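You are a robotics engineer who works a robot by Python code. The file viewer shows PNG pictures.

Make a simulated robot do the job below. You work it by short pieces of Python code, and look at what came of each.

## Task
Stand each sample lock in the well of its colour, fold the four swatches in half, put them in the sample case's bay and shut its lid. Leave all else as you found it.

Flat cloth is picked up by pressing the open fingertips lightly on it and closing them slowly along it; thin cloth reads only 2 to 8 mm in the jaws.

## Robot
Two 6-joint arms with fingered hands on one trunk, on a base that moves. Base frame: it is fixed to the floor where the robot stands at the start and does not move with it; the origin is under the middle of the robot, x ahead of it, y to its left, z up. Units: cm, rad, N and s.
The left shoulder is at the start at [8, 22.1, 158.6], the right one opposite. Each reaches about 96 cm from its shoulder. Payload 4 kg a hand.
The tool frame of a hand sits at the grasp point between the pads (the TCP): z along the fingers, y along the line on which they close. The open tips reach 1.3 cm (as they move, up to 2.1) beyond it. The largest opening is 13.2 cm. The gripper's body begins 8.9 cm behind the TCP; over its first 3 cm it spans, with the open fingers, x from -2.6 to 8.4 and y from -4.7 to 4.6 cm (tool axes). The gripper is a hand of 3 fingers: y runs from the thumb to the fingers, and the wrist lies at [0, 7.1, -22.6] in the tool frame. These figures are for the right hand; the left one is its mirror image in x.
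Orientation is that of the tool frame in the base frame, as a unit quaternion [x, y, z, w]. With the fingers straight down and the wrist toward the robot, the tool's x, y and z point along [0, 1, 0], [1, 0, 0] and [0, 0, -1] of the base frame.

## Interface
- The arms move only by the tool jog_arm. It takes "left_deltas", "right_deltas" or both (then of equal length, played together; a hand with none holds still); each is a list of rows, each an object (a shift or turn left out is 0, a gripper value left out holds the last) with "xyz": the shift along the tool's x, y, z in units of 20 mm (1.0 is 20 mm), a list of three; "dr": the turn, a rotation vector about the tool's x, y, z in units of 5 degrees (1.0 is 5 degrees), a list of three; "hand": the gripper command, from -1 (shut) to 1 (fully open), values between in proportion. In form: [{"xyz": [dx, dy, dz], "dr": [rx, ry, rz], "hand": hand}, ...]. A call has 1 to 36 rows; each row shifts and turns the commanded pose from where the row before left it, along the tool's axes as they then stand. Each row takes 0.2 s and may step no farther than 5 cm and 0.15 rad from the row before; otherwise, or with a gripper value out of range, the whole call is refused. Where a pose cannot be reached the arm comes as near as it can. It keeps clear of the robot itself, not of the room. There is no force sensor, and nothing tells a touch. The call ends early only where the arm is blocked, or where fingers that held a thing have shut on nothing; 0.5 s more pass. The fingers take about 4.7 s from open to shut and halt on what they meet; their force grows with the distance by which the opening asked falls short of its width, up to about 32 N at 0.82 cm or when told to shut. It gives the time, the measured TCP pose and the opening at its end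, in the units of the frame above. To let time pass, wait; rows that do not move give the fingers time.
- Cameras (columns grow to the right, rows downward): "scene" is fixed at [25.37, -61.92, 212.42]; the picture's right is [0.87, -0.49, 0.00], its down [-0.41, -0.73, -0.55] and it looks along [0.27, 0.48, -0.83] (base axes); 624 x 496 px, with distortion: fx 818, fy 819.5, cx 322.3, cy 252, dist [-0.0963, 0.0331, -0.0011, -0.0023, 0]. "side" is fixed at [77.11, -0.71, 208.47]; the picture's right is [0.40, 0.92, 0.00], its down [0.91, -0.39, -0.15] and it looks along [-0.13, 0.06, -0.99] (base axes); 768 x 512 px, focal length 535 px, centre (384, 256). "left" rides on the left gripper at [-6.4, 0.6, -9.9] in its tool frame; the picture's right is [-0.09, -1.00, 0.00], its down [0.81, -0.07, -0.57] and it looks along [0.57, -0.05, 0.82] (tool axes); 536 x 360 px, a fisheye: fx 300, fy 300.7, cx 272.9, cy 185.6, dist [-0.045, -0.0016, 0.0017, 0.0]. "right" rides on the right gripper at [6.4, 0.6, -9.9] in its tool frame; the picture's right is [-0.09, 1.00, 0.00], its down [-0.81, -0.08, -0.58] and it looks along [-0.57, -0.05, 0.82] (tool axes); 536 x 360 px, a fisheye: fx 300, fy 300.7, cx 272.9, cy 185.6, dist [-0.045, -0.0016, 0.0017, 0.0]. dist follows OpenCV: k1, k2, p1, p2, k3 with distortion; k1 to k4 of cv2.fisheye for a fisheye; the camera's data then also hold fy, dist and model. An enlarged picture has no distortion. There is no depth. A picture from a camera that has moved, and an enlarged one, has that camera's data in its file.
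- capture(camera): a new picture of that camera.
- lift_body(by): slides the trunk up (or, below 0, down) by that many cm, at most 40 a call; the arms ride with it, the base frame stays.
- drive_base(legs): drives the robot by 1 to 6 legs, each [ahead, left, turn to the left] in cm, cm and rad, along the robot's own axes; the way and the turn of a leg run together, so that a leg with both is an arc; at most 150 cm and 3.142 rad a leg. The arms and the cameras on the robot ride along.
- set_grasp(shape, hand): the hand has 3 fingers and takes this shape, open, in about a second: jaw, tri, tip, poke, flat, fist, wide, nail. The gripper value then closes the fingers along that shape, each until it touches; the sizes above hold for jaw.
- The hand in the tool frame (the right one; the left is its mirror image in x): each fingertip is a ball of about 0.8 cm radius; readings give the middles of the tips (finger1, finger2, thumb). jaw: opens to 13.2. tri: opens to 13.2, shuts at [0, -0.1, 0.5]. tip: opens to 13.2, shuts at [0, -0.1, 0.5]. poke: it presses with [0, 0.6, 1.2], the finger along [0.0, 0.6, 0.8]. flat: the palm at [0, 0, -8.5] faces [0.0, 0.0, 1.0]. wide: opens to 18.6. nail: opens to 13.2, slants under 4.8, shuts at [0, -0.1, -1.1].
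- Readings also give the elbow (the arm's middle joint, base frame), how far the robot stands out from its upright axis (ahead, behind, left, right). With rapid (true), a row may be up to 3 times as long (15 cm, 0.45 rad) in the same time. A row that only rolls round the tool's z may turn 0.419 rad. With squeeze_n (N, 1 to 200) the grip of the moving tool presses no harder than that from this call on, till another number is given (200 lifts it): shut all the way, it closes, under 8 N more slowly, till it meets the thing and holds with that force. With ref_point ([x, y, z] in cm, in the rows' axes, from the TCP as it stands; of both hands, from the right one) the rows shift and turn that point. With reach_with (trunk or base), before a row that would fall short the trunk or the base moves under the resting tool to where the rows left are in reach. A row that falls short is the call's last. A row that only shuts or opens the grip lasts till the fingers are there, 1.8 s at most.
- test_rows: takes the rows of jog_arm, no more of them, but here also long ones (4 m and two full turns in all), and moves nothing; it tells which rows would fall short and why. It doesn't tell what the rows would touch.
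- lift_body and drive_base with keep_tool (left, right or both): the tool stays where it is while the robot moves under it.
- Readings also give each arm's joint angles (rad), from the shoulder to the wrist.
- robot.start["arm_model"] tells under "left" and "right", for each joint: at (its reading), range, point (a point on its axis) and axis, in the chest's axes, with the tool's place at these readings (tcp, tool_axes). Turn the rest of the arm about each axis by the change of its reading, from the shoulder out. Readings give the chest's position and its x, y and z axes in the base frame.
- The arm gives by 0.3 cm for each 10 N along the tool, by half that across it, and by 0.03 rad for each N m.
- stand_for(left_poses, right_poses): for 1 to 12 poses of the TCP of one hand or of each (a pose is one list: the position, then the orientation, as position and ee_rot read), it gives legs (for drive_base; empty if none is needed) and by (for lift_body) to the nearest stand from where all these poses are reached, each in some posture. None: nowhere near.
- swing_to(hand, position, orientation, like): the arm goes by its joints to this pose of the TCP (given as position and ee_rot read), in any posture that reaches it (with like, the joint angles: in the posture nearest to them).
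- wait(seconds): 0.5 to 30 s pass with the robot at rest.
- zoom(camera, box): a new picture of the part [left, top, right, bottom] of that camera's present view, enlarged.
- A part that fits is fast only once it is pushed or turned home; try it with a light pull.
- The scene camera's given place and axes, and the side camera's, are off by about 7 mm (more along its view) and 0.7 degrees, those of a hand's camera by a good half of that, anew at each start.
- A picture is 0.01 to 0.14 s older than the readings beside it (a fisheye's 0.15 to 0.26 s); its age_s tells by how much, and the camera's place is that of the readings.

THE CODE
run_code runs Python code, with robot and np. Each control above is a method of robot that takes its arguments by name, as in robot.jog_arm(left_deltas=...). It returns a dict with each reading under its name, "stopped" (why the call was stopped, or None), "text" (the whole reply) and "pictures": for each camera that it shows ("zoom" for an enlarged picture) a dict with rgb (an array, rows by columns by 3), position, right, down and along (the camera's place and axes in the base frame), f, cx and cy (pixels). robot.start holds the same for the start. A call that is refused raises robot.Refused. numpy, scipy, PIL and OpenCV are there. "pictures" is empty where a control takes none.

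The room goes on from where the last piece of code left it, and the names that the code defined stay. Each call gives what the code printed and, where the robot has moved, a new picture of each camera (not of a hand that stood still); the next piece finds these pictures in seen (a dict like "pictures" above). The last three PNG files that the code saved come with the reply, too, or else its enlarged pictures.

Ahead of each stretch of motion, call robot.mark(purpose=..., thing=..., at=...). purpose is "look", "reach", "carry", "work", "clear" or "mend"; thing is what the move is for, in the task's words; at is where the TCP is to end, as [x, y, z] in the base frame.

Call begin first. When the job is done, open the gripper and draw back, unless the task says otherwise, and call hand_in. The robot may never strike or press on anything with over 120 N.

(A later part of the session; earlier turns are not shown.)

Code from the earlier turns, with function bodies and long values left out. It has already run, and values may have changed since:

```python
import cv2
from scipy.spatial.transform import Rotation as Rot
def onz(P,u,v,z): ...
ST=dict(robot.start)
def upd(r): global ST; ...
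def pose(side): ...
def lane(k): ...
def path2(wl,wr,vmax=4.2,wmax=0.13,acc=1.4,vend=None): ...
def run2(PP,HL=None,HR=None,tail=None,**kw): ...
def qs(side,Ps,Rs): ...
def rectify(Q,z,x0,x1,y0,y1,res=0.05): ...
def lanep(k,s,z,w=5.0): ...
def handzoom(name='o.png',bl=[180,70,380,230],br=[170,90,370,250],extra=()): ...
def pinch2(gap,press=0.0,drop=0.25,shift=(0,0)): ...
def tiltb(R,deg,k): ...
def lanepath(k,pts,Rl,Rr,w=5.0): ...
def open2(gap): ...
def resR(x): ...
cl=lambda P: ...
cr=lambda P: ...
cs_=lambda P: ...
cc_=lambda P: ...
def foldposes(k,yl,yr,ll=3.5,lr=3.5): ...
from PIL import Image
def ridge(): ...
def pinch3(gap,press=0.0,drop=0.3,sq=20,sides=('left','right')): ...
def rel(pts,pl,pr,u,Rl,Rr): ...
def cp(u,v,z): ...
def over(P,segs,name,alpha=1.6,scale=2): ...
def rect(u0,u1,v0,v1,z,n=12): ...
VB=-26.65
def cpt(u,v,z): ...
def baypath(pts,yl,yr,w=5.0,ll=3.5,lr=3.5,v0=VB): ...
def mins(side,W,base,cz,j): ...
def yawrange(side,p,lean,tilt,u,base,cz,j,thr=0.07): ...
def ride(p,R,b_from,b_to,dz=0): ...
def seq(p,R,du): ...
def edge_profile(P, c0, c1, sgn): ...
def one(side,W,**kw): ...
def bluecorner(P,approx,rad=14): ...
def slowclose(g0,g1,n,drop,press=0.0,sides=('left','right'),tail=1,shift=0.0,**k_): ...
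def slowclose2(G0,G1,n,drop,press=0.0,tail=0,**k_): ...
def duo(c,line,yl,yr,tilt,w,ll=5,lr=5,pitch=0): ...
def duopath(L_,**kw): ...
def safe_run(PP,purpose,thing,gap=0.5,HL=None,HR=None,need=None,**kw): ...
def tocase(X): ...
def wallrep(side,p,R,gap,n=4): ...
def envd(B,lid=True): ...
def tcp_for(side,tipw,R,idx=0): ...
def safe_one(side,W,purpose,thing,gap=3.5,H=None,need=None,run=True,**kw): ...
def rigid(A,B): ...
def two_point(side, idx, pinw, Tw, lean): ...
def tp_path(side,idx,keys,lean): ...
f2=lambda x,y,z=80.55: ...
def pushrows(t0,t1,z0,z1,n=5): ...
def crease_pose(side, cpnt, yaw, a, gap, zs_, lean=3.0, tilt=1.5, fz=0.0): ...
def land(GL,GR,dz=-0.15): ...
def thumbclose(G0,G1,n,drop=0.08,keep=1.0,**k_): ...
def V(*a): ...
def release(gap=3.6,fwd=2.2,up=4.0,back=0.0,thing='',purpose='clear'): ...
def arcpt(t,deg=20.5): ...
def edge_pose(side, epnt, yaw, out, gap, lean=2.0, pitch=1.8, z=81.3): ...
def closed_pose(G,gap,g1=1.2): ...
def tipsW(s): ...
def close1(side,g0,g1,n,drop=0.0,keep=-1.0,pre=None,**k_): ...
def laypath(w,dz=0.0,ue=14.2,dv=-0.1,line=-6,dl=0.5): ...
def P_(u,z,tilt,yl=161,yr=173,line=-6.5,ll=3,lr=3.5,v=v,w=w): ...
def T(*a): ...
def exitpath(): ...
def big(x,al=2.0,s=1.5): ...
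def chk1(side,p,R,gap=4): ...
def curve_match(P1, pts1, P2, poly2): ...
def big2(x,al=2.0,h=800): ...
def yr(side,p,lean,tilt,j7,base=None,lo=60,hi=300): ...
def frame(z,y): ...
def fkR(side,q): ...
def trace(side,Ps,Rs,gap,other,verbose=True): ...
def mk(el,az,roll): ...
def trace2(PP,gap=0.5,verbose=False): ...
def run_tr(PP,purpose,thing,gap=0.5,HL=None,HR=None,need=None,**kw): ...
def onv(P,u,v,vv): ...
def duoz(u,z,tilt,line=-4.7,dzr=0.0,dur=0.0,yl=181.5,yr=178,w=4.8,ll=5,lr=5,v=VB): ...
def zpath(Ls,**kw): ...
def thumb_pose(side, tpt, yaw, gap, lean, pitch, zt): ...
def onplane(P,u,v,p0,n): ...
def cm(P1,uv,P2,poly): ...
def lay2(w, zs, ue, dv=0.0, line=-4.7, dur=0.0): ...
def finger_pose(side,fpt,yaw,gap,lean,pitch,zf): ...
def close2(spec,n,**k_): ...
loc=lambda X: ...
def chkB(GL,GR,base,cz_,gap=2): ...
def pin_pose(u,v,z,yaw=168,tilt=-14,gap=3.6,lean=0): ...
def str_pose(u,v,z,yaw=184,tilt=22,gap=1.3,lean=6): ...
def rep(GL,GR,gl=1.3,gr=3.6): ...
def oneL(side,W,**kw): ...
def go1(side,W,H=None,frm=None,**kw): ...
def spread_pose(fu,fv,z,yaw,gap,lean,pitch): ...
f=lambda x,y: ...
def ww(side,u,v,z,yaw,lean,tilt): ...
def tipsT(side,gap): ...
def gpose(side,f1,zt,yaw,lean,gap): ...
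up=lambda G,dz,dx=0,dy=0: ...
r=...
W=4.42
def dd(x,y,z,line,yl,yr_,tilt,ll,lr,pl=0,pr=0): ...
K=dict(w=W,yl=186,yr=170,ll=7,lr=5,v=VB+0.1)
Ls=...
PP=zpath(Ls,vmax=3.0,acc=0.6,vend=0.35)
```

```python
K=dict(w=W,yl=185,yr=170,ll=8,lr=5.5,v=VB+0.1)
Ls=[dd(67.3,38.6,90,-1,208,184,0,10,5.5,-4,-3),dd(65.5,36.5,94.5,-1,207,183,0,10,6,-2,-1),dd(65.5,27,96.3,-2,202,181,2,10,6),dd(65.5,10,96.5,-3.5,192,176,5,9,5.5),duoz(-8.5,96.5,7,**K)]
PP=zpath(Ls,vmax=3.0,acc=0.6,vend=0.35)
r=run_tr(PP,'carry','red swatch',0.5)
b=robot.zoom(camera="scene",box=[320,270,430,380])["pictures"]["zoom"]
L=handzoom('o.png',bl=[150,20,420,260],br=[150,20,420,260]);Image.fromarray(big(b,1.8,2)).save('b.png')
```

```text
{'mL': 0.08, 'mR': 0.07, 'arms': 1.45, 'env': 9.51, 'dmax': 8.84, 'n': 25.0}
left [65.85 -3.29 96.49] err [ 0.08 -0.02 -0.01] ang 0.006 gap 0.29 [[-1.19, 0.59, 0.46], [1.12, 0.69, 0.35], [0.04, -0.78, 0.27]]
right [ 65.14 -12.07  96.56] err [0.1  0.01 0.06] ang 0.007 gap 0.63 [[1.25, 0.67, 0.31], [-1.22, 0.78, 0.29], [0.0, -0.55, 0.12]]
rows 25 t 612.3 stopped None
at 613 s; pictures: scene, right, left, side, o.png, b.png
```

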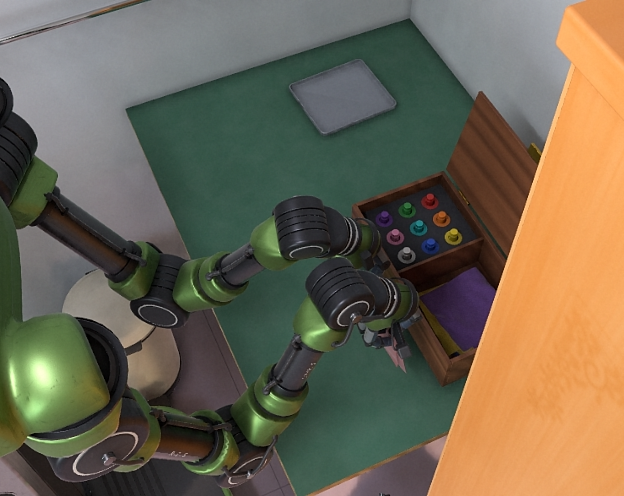

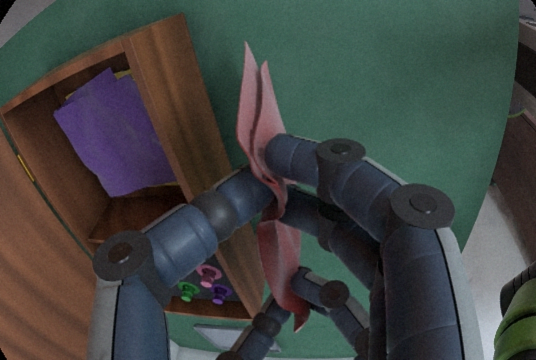

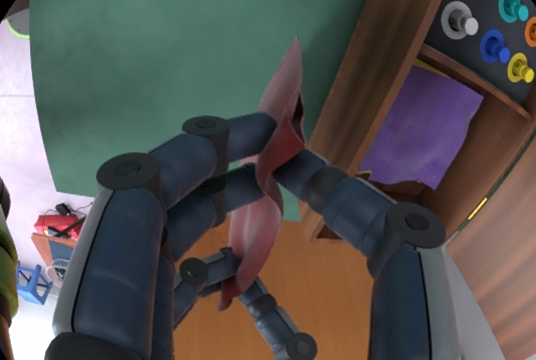

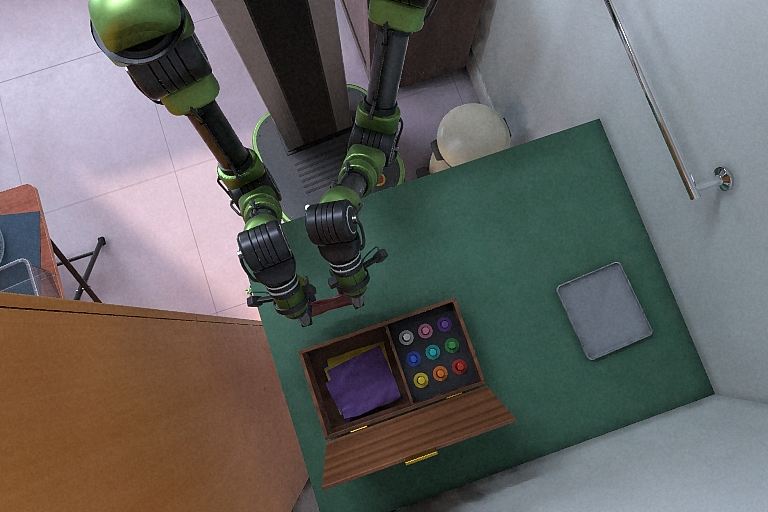

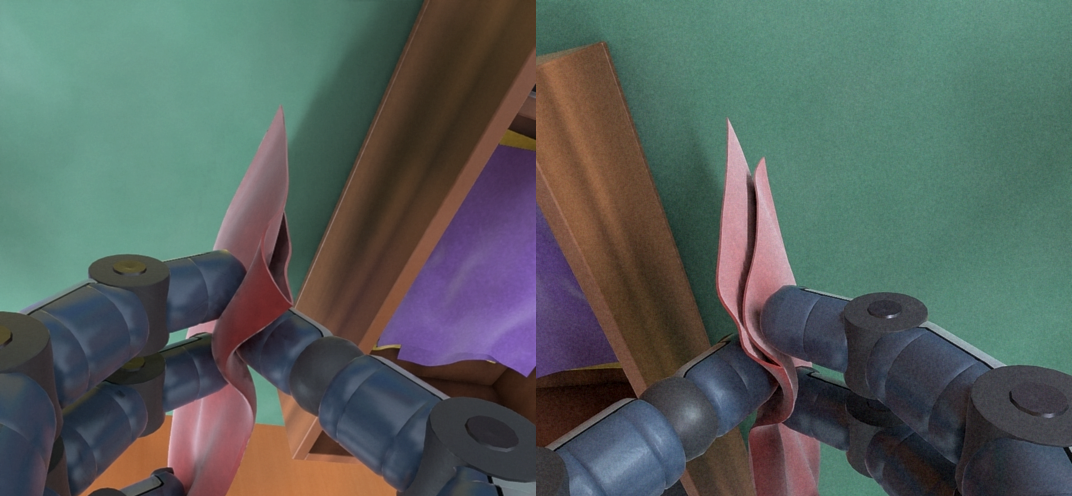

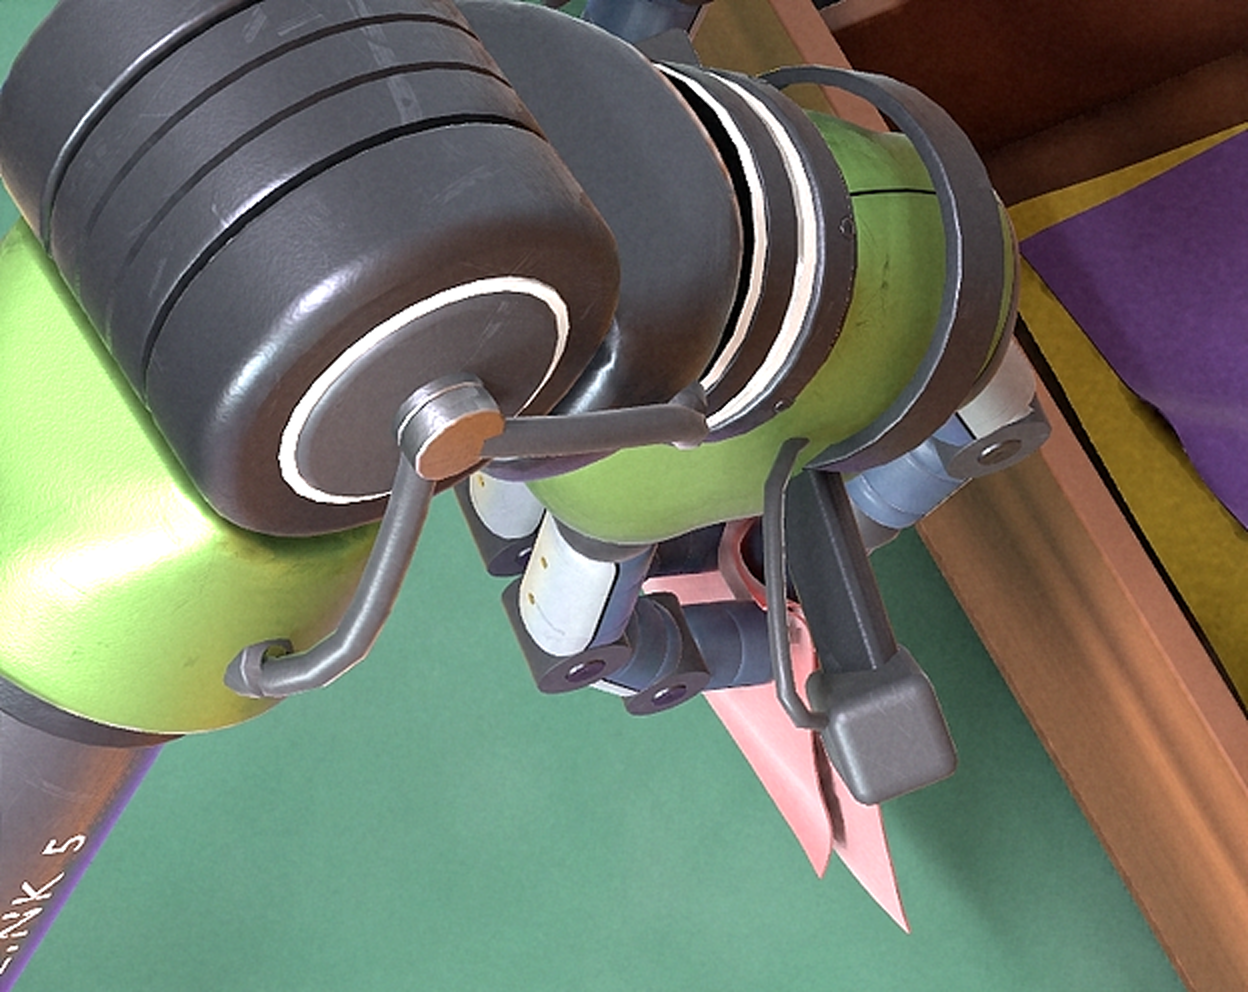

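```python
B_=cc_(b);R_=cr(L[1]);L_=cl(L[0])
print('bottom R',T((B_,907/2,933/2),(R_,728-536,119)),'top R',T((B_,822/2,879/2),(R_,764-536,156)))
print('TCP',tocase(pose('left')[0]),tocase(pose('right')[0]))
for z in (86,87,88): print('L corner',tocase(onz(L_,282,105,z)))
s=robot.zoom(camera="side",box=[290,270,390,345])["pictures"]["zoom"];c=robot.zoom(camera="left",box=[250,15,340,165])["pictures"]["zoom"]
Image.fromarray(np.hstack([big(s,2.0,1.4),big(c,1.6,1.4)])).save('a.png')
```

```text
bottom R (array([ -6.06, -34.31,  85.91]), ([0.02, 0.02],)) top R (array([ -7.38, -33.17,  87.18]), ([0.02, 0.02],))
TCP [ -8.42 -22.15  96.49] [ -8.4  -30.96  96.56]
L corner [ -6.27 -19.34  86.  ]
L corner [ -6.53 -19.11  87.  ]
L corner [ -6.79 -18.89  88.  ]
at 613 s; pictures: a.png
```

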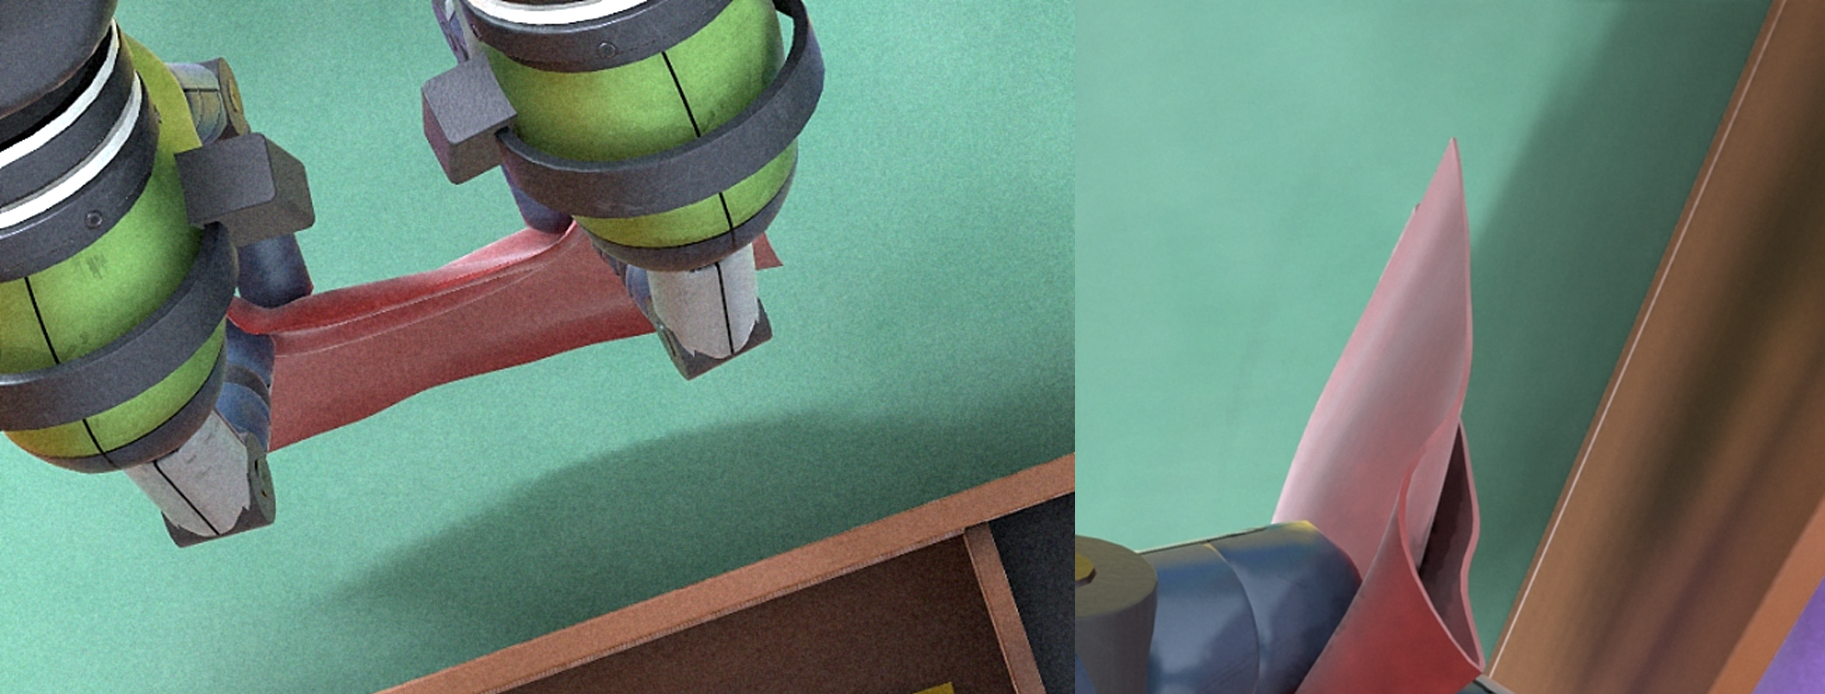

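```python
K=dict(w=W,yl=184,yr=170,ll=7.5,lr=5.5,v=VB+0.3)
Ls=[duoz(u,z,t,**K) for u,z,t in [(-3,95.5,6),(1.5,94.1,4),(5.3,91.9,2),(8.2,89.0,3),(10.8,86.7,7),(13.3,85.5,12),(14.6,85.2,20)]]
PP=zpath(Ls,vmax=1.6,acc=0.5,vend=0.25)
r=run_tr(PP,'carry','red swatch',0.5)
b=robot.zoom(camera="side",box=[312,340,420,426])["pictures"]["zoom"]
Image.fromarray(np.hstack([cv2.resize(cv2.convertScaleAbs(robot.capture(camera=s)['pictures'][s]['rgb'],alpha=2.0),None,fx=1.8,fy=1.8) for s in ('left','right')])).save('a.png');Image.fromarray(big(b,2.0,1.6)).save('b.png')
```

```text
{'mL': 0.3, 'mR': 0.07, 'arms': 1.29, 'env': 1.55, 'dmax': 8.84, 'n': 22.0}
left [88.81 -5.11 85.23] err [ 0.01 -0.14  0.03] ang 0.008 gap 0.29 [[-1.19, 0.59, 0.46], [1.12, 0.69, 0.35], [0.04, -0.78, 0.27]]
right [ 88.13 -13.76  85.27] err [0.05 0.02 0.07] ang 0.005 gap 0.63 [[1.25, 0.67, 0.31], [-1.22, 0.78, 0.29], [0.0, -0.55, 0.12]]
rows 22 t 617.3 stopped None
at 618 s; pictures: scene, right, left, side, a.png, b.png
```

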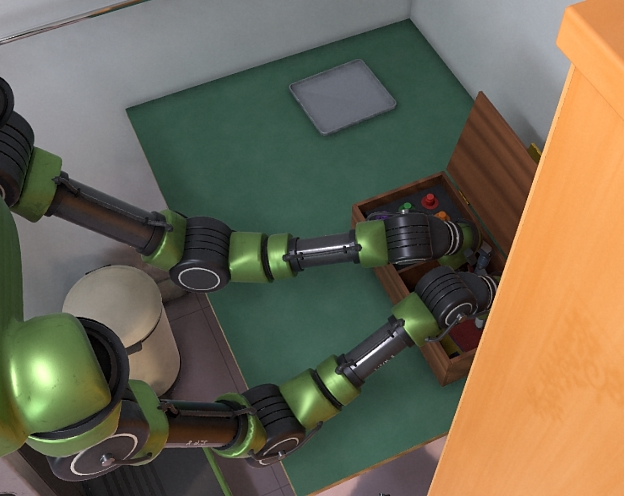

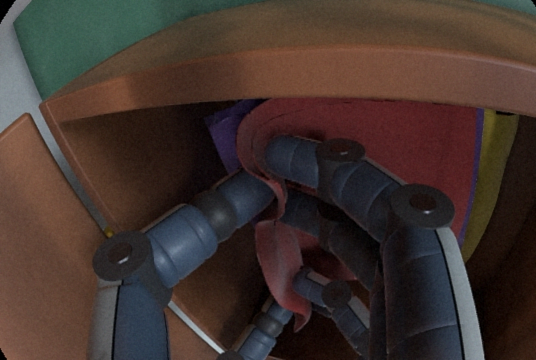

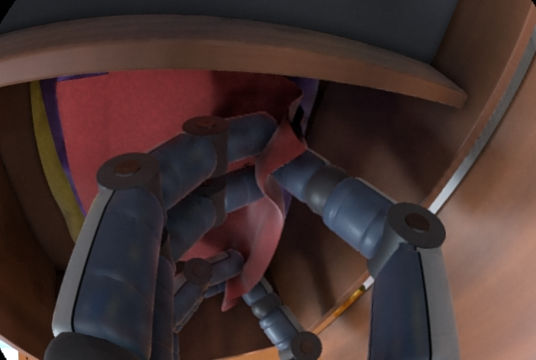

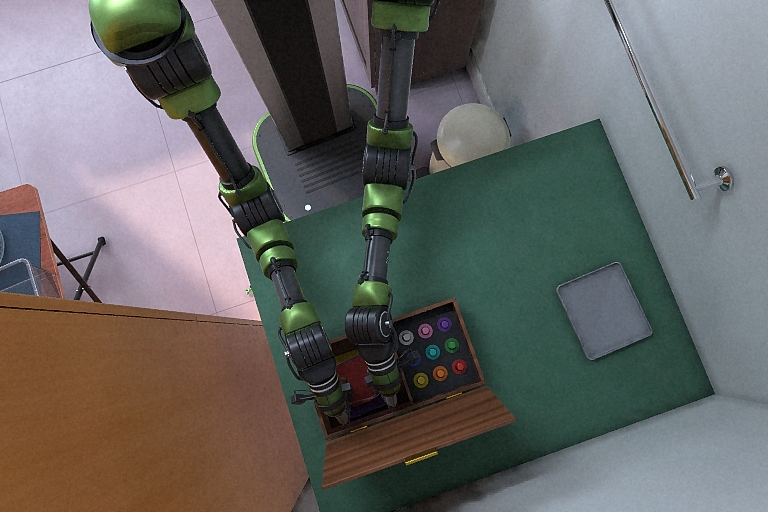

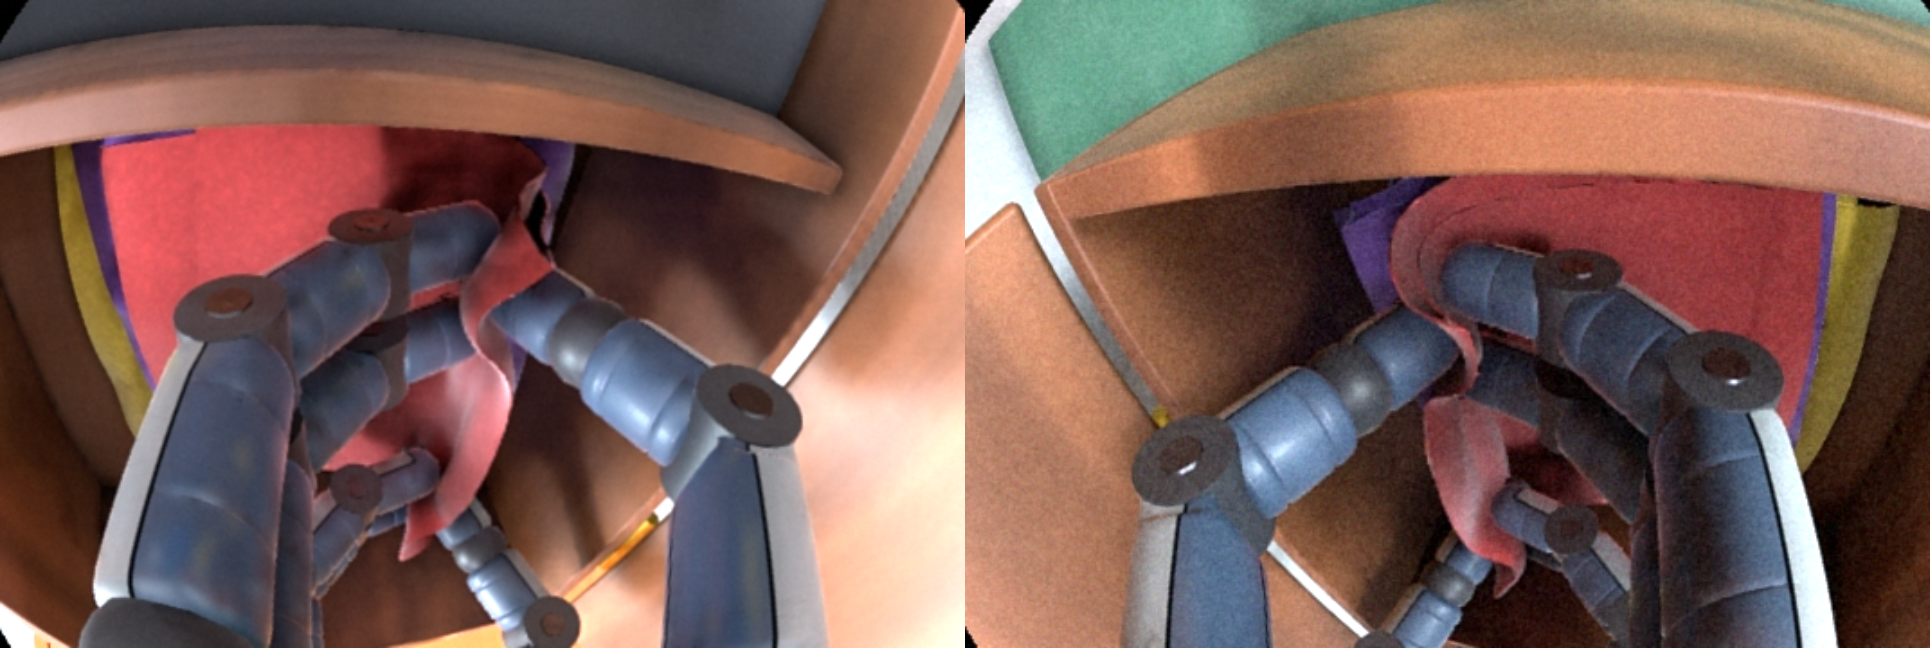

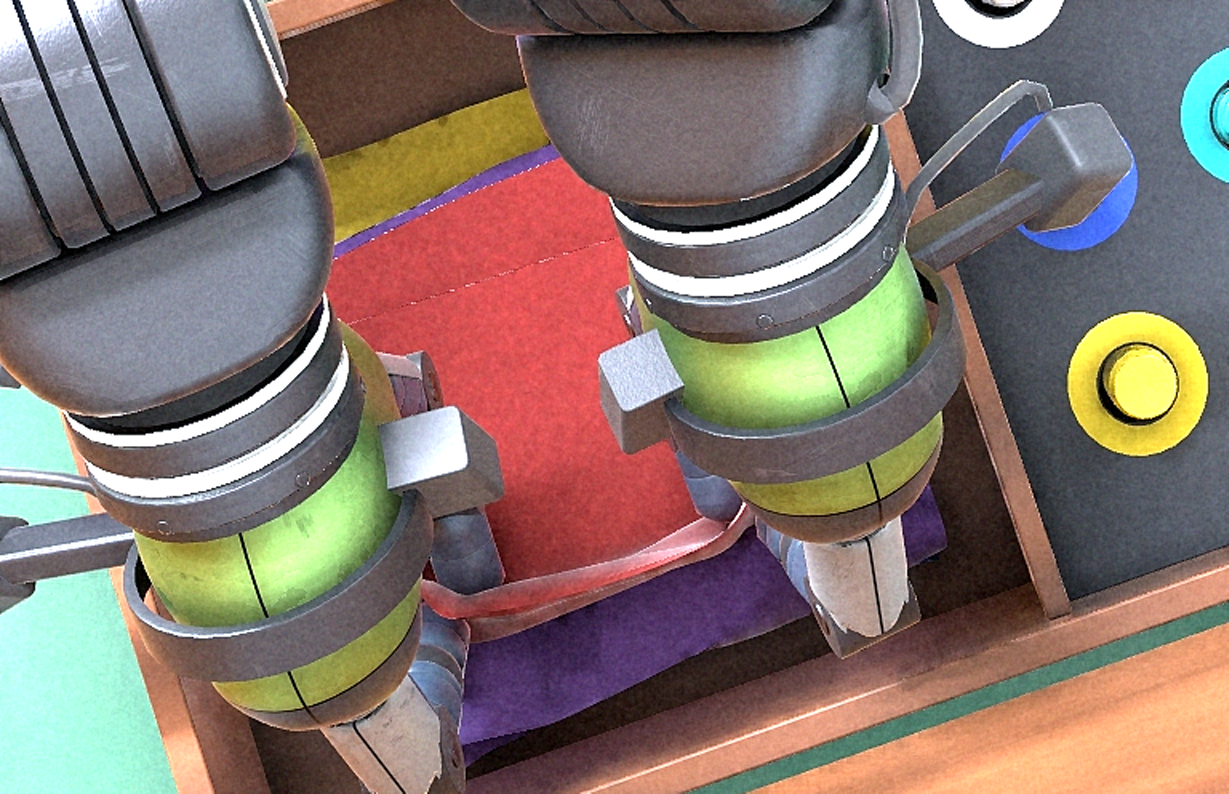

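```python
a=robot.zoom(camera="left",box=[30,50,200,200])["pictures"]["zoom"];c=robot.zoom(camera="right",box=[340,80,520,220])["pictures"]["zoom"];d=robot.zoom(camera="scene",box=[430,295,500,365])["pictures"]["zoom"]
Image.fromarray(np.hstack([big(a,1.8,1.8),big(c,2.6,1.8)])).save('a.png');Image.fromarray(big(d,2.4,2)).save('b.png')
```

```text
at 621 s; pictures: a.png, b.png
```

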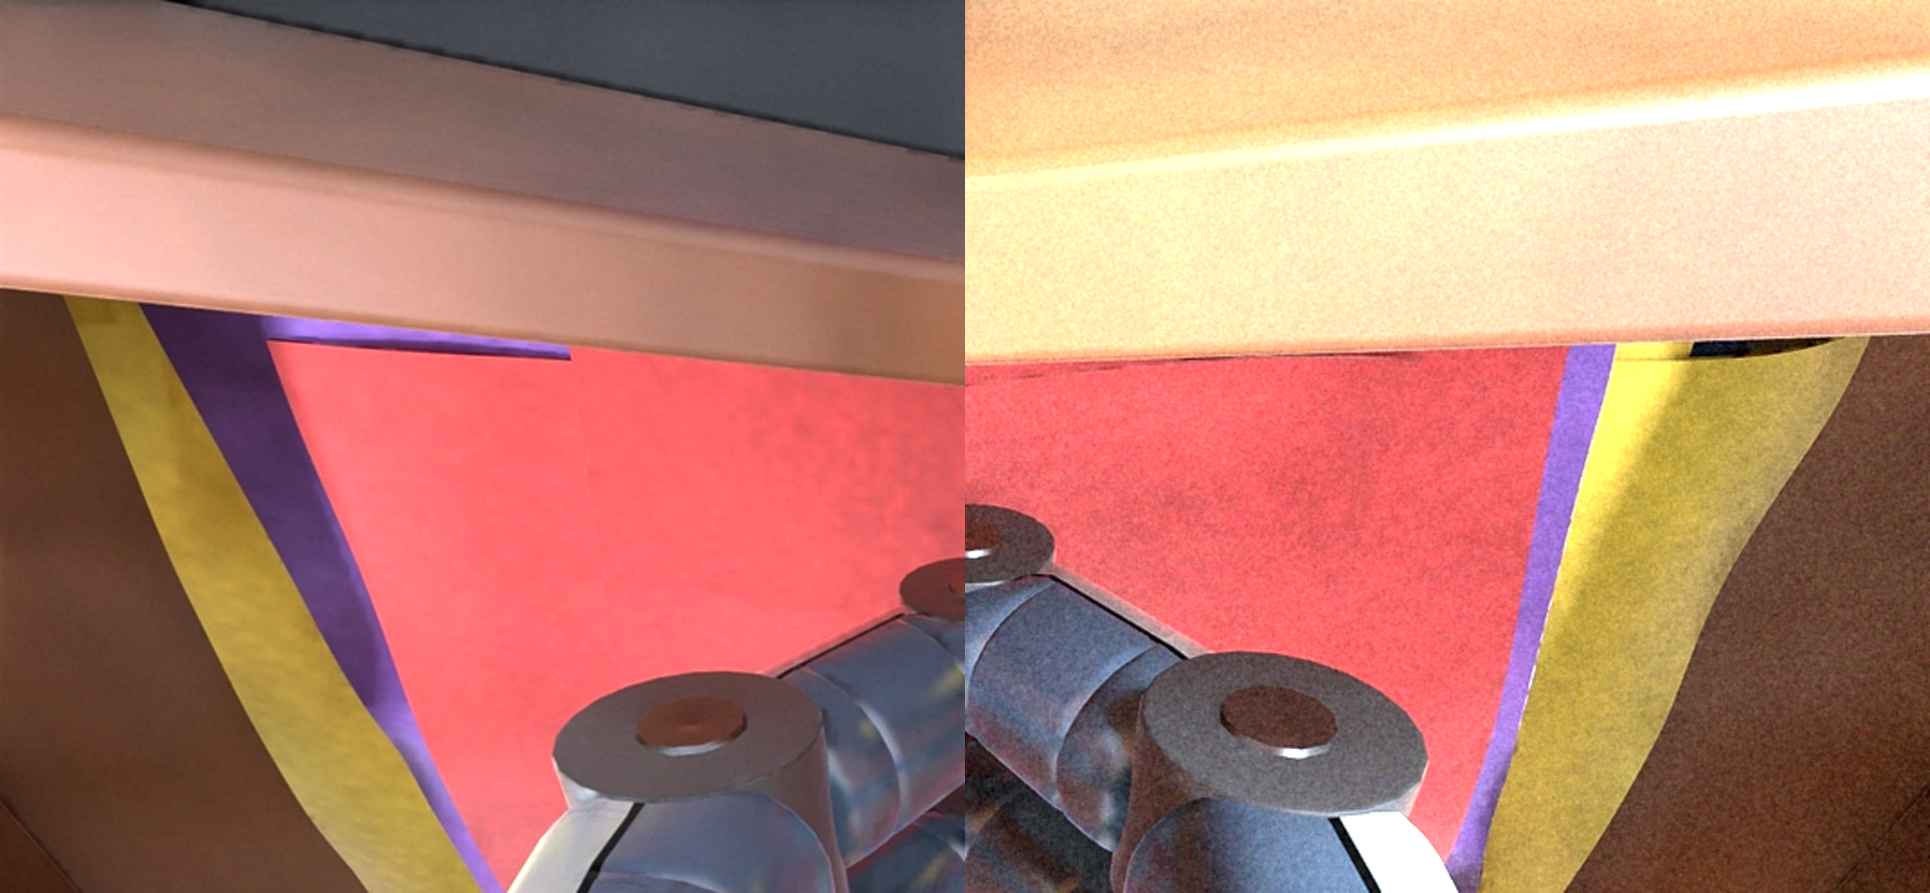

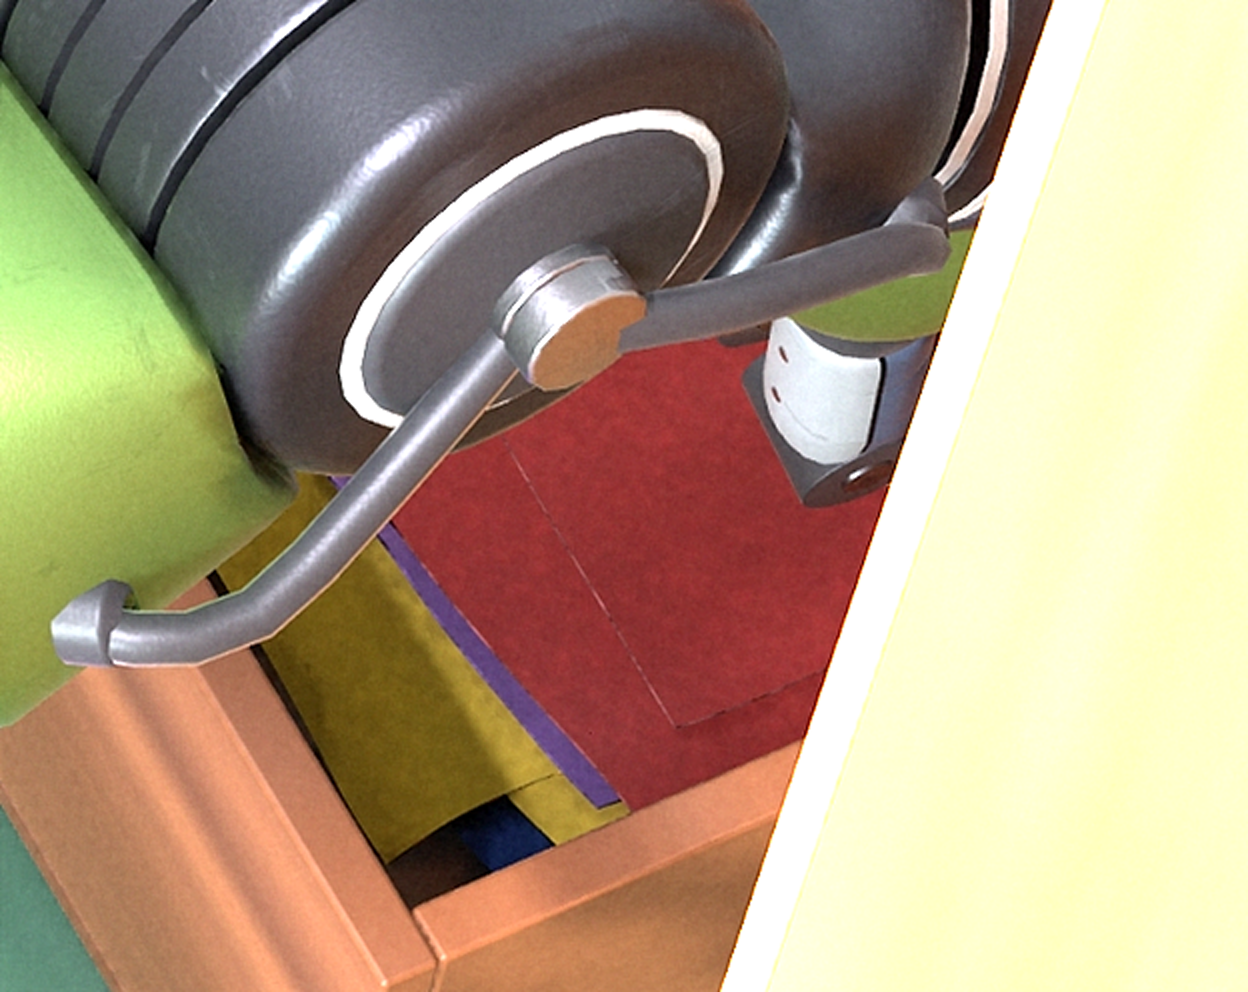

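```python
A=cl(a);D_=cc_(d);S_=cs_(b)
for z in (81.3,81.8):
    print('L bot corner',tocase(onz(A,268/1.8,339/1.8,z)),'L top edge',tocase(onz(A,569/1.8,358/1.8,z+0.1)))
    print('R top corner',tocase(onz(D_,677/2,727/2,z+0.1)),'R bot edge',tocase(onz(D_,628/2,812/2,z)))
    print('mid bot',tocase(onz(S_,450/1.6,205/1.6,z)),'mid top',tocase(onz(S_,480/1.6,282/1.6,z)))
```

```text
L bot corner [  5.63 -20.18  81.3 ] L top edge [  8.16 -20.02  81.4 ]
R top corner [  7.99 -32.54  81.4 ] R bot edge [  6.85 -33.29  81.3 ]
mid bot [  6.01 -27.59  81.3 ] mid top [  8.01 -27.47  81.3 ]
L bot corner [  5.81 -19.96  81.8 ] L top edge [  8.24 -19.81  81.9 ]
R top corner [  7.79 -32.73  81.9 ] R bot edge [  6.66 -33.48  81.8 ]
mid bot [  5.99 -27.56  81.8 ] mid top [  7.99 -27.43  81.8 ]
at 621 s; pictures: none, as the robot has not moved
```

```python
robot.mark(purpose='clear',thing='red swatch',at=[float(x) for x in (pose('left')[0]+pose('right')[0])/2])
r=open2(2.6)
b=robot.zoom(camera="side",box=[312,340,420,426])["pictures"]["zoom"]
L=handzoom('o.png',bl=[180,60,390,240],br=[160,70,370,250]);Image.fromarray(big(b,2.0,1.6)).save('b.png')
```

```text
2.64 2.5 None
at 622 s; pictures: scene, right, left, side, o.png, b.png
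```

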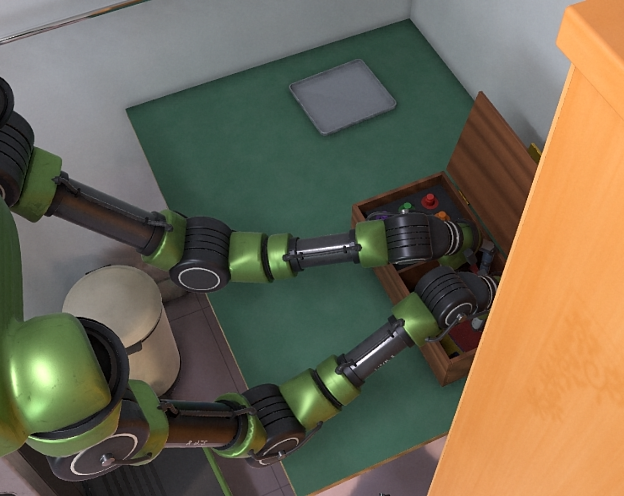

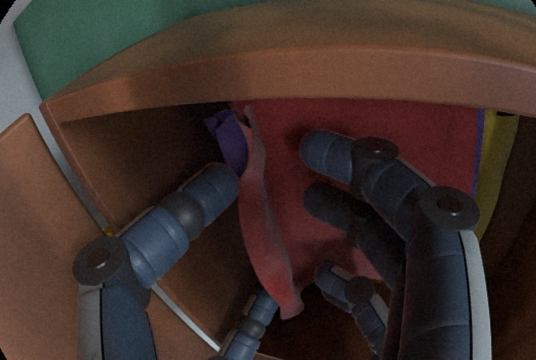

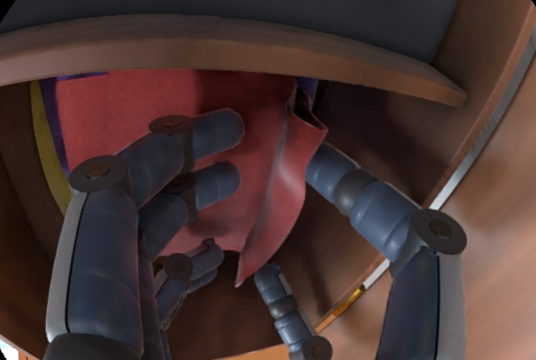

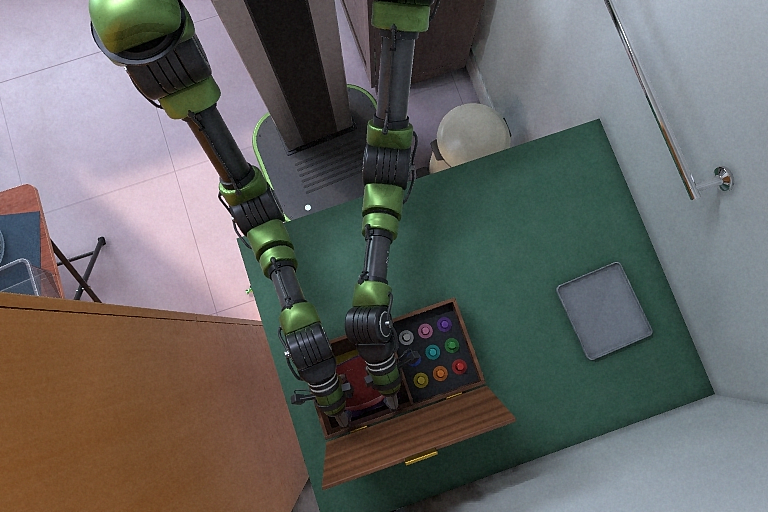

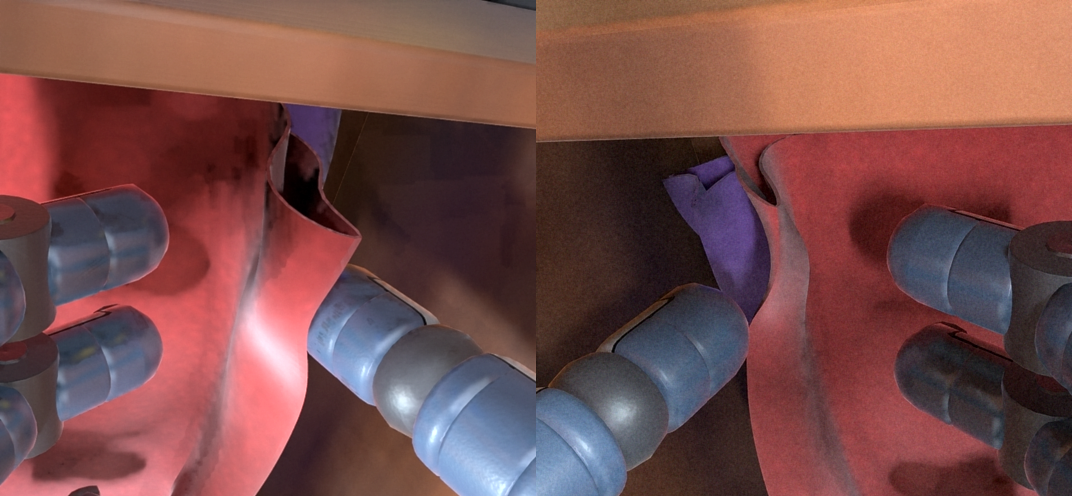

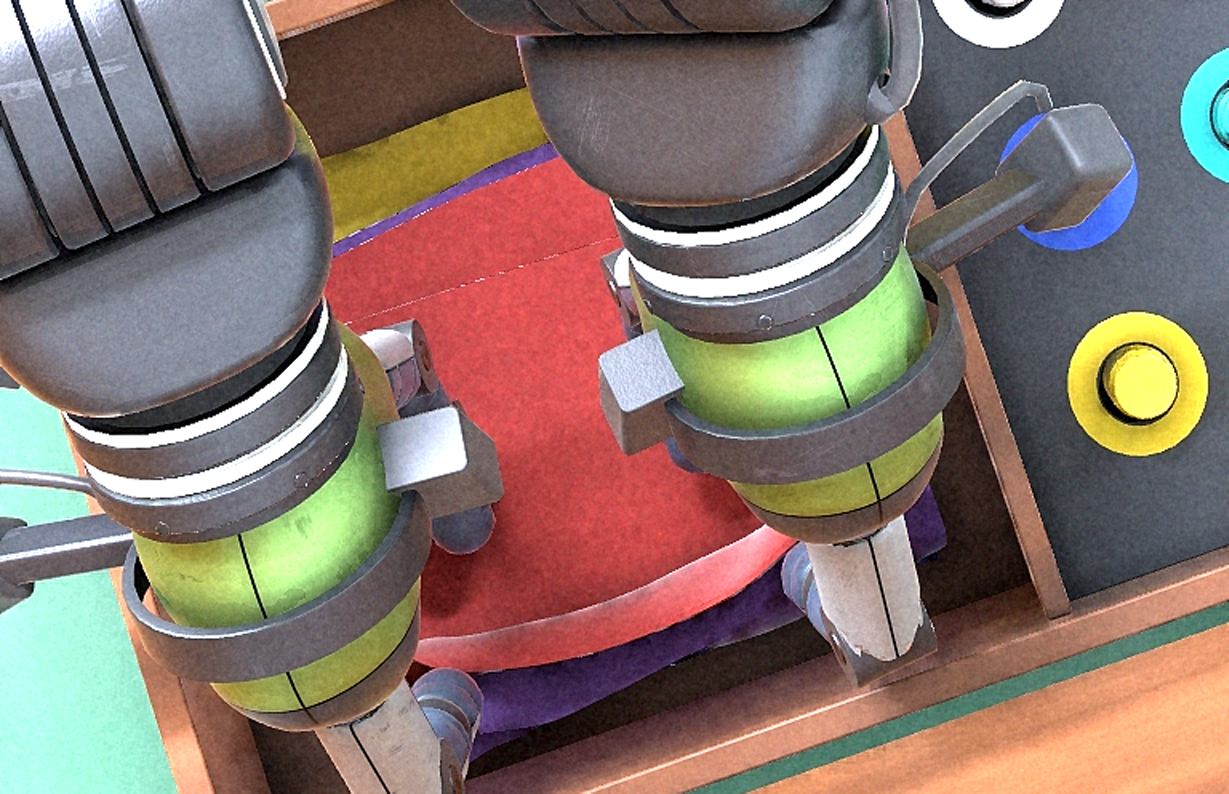

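```python
K=dict(w=W,yl=184,yr=170,ll=7.5,lr=5.5,v=VB+0.3)
Ls=[duoz(15.1,86.6,22,**K),duoz(15.0,89.2,22,**K),duoz(12.5,93.5,20,w=4.9,yl=184,yr=170,ll=7,lr=5,v=VB+0.8)]
PP=zpath(Ls,vmax=2.2,acc=0.6,vend=0.9)
r=run_tr(PP,'clear','red swatch',2.6)
b=robot.zoom(camera="side",box=[312,340,420,426])["pictures"]["zoom"]
s1=robot.zoom(camera="side",box=[395,435,450,475])["pictures"]["zoom"];s2=robot.zoom(camera="scene",box=[505,125,555,175])["pictures"]["zoom"]
Image.fromarray(np.hstack([big(s1,1.6,1.3),big(s2,1.6,1.3)])).save('a.png');Image.fromarray(big(b,2.0,1.6)).save('b.png')
```

```text
{'mL': 0.38, 'mR': 0.08, 'arms': 1.38, 'env': 0.55, 'dmax': 9.8, 'n': 8.0}
left [86.77 -3.82 93.46] err [-0.02 -0.   -0.04] ang 0.004 gap 2.66 [[-1.23, 2.1, 0.53], [1.16, 2.09, 0.52], [-0.05, -2.15, 0.46]]
right [ 85.99 -13.6   93.54] err [ 0.   -0.02  0.04] ang 0.010 gap 2.52 [[1.21, 2.13, 0.47], [-1.25, 2.15, 0.52], [-0.04, -2.23, 0.43]]
rows 8 t 624.2 stopped None
at 624 s; pictures: scene, right, left, side, a.png, b.png
```

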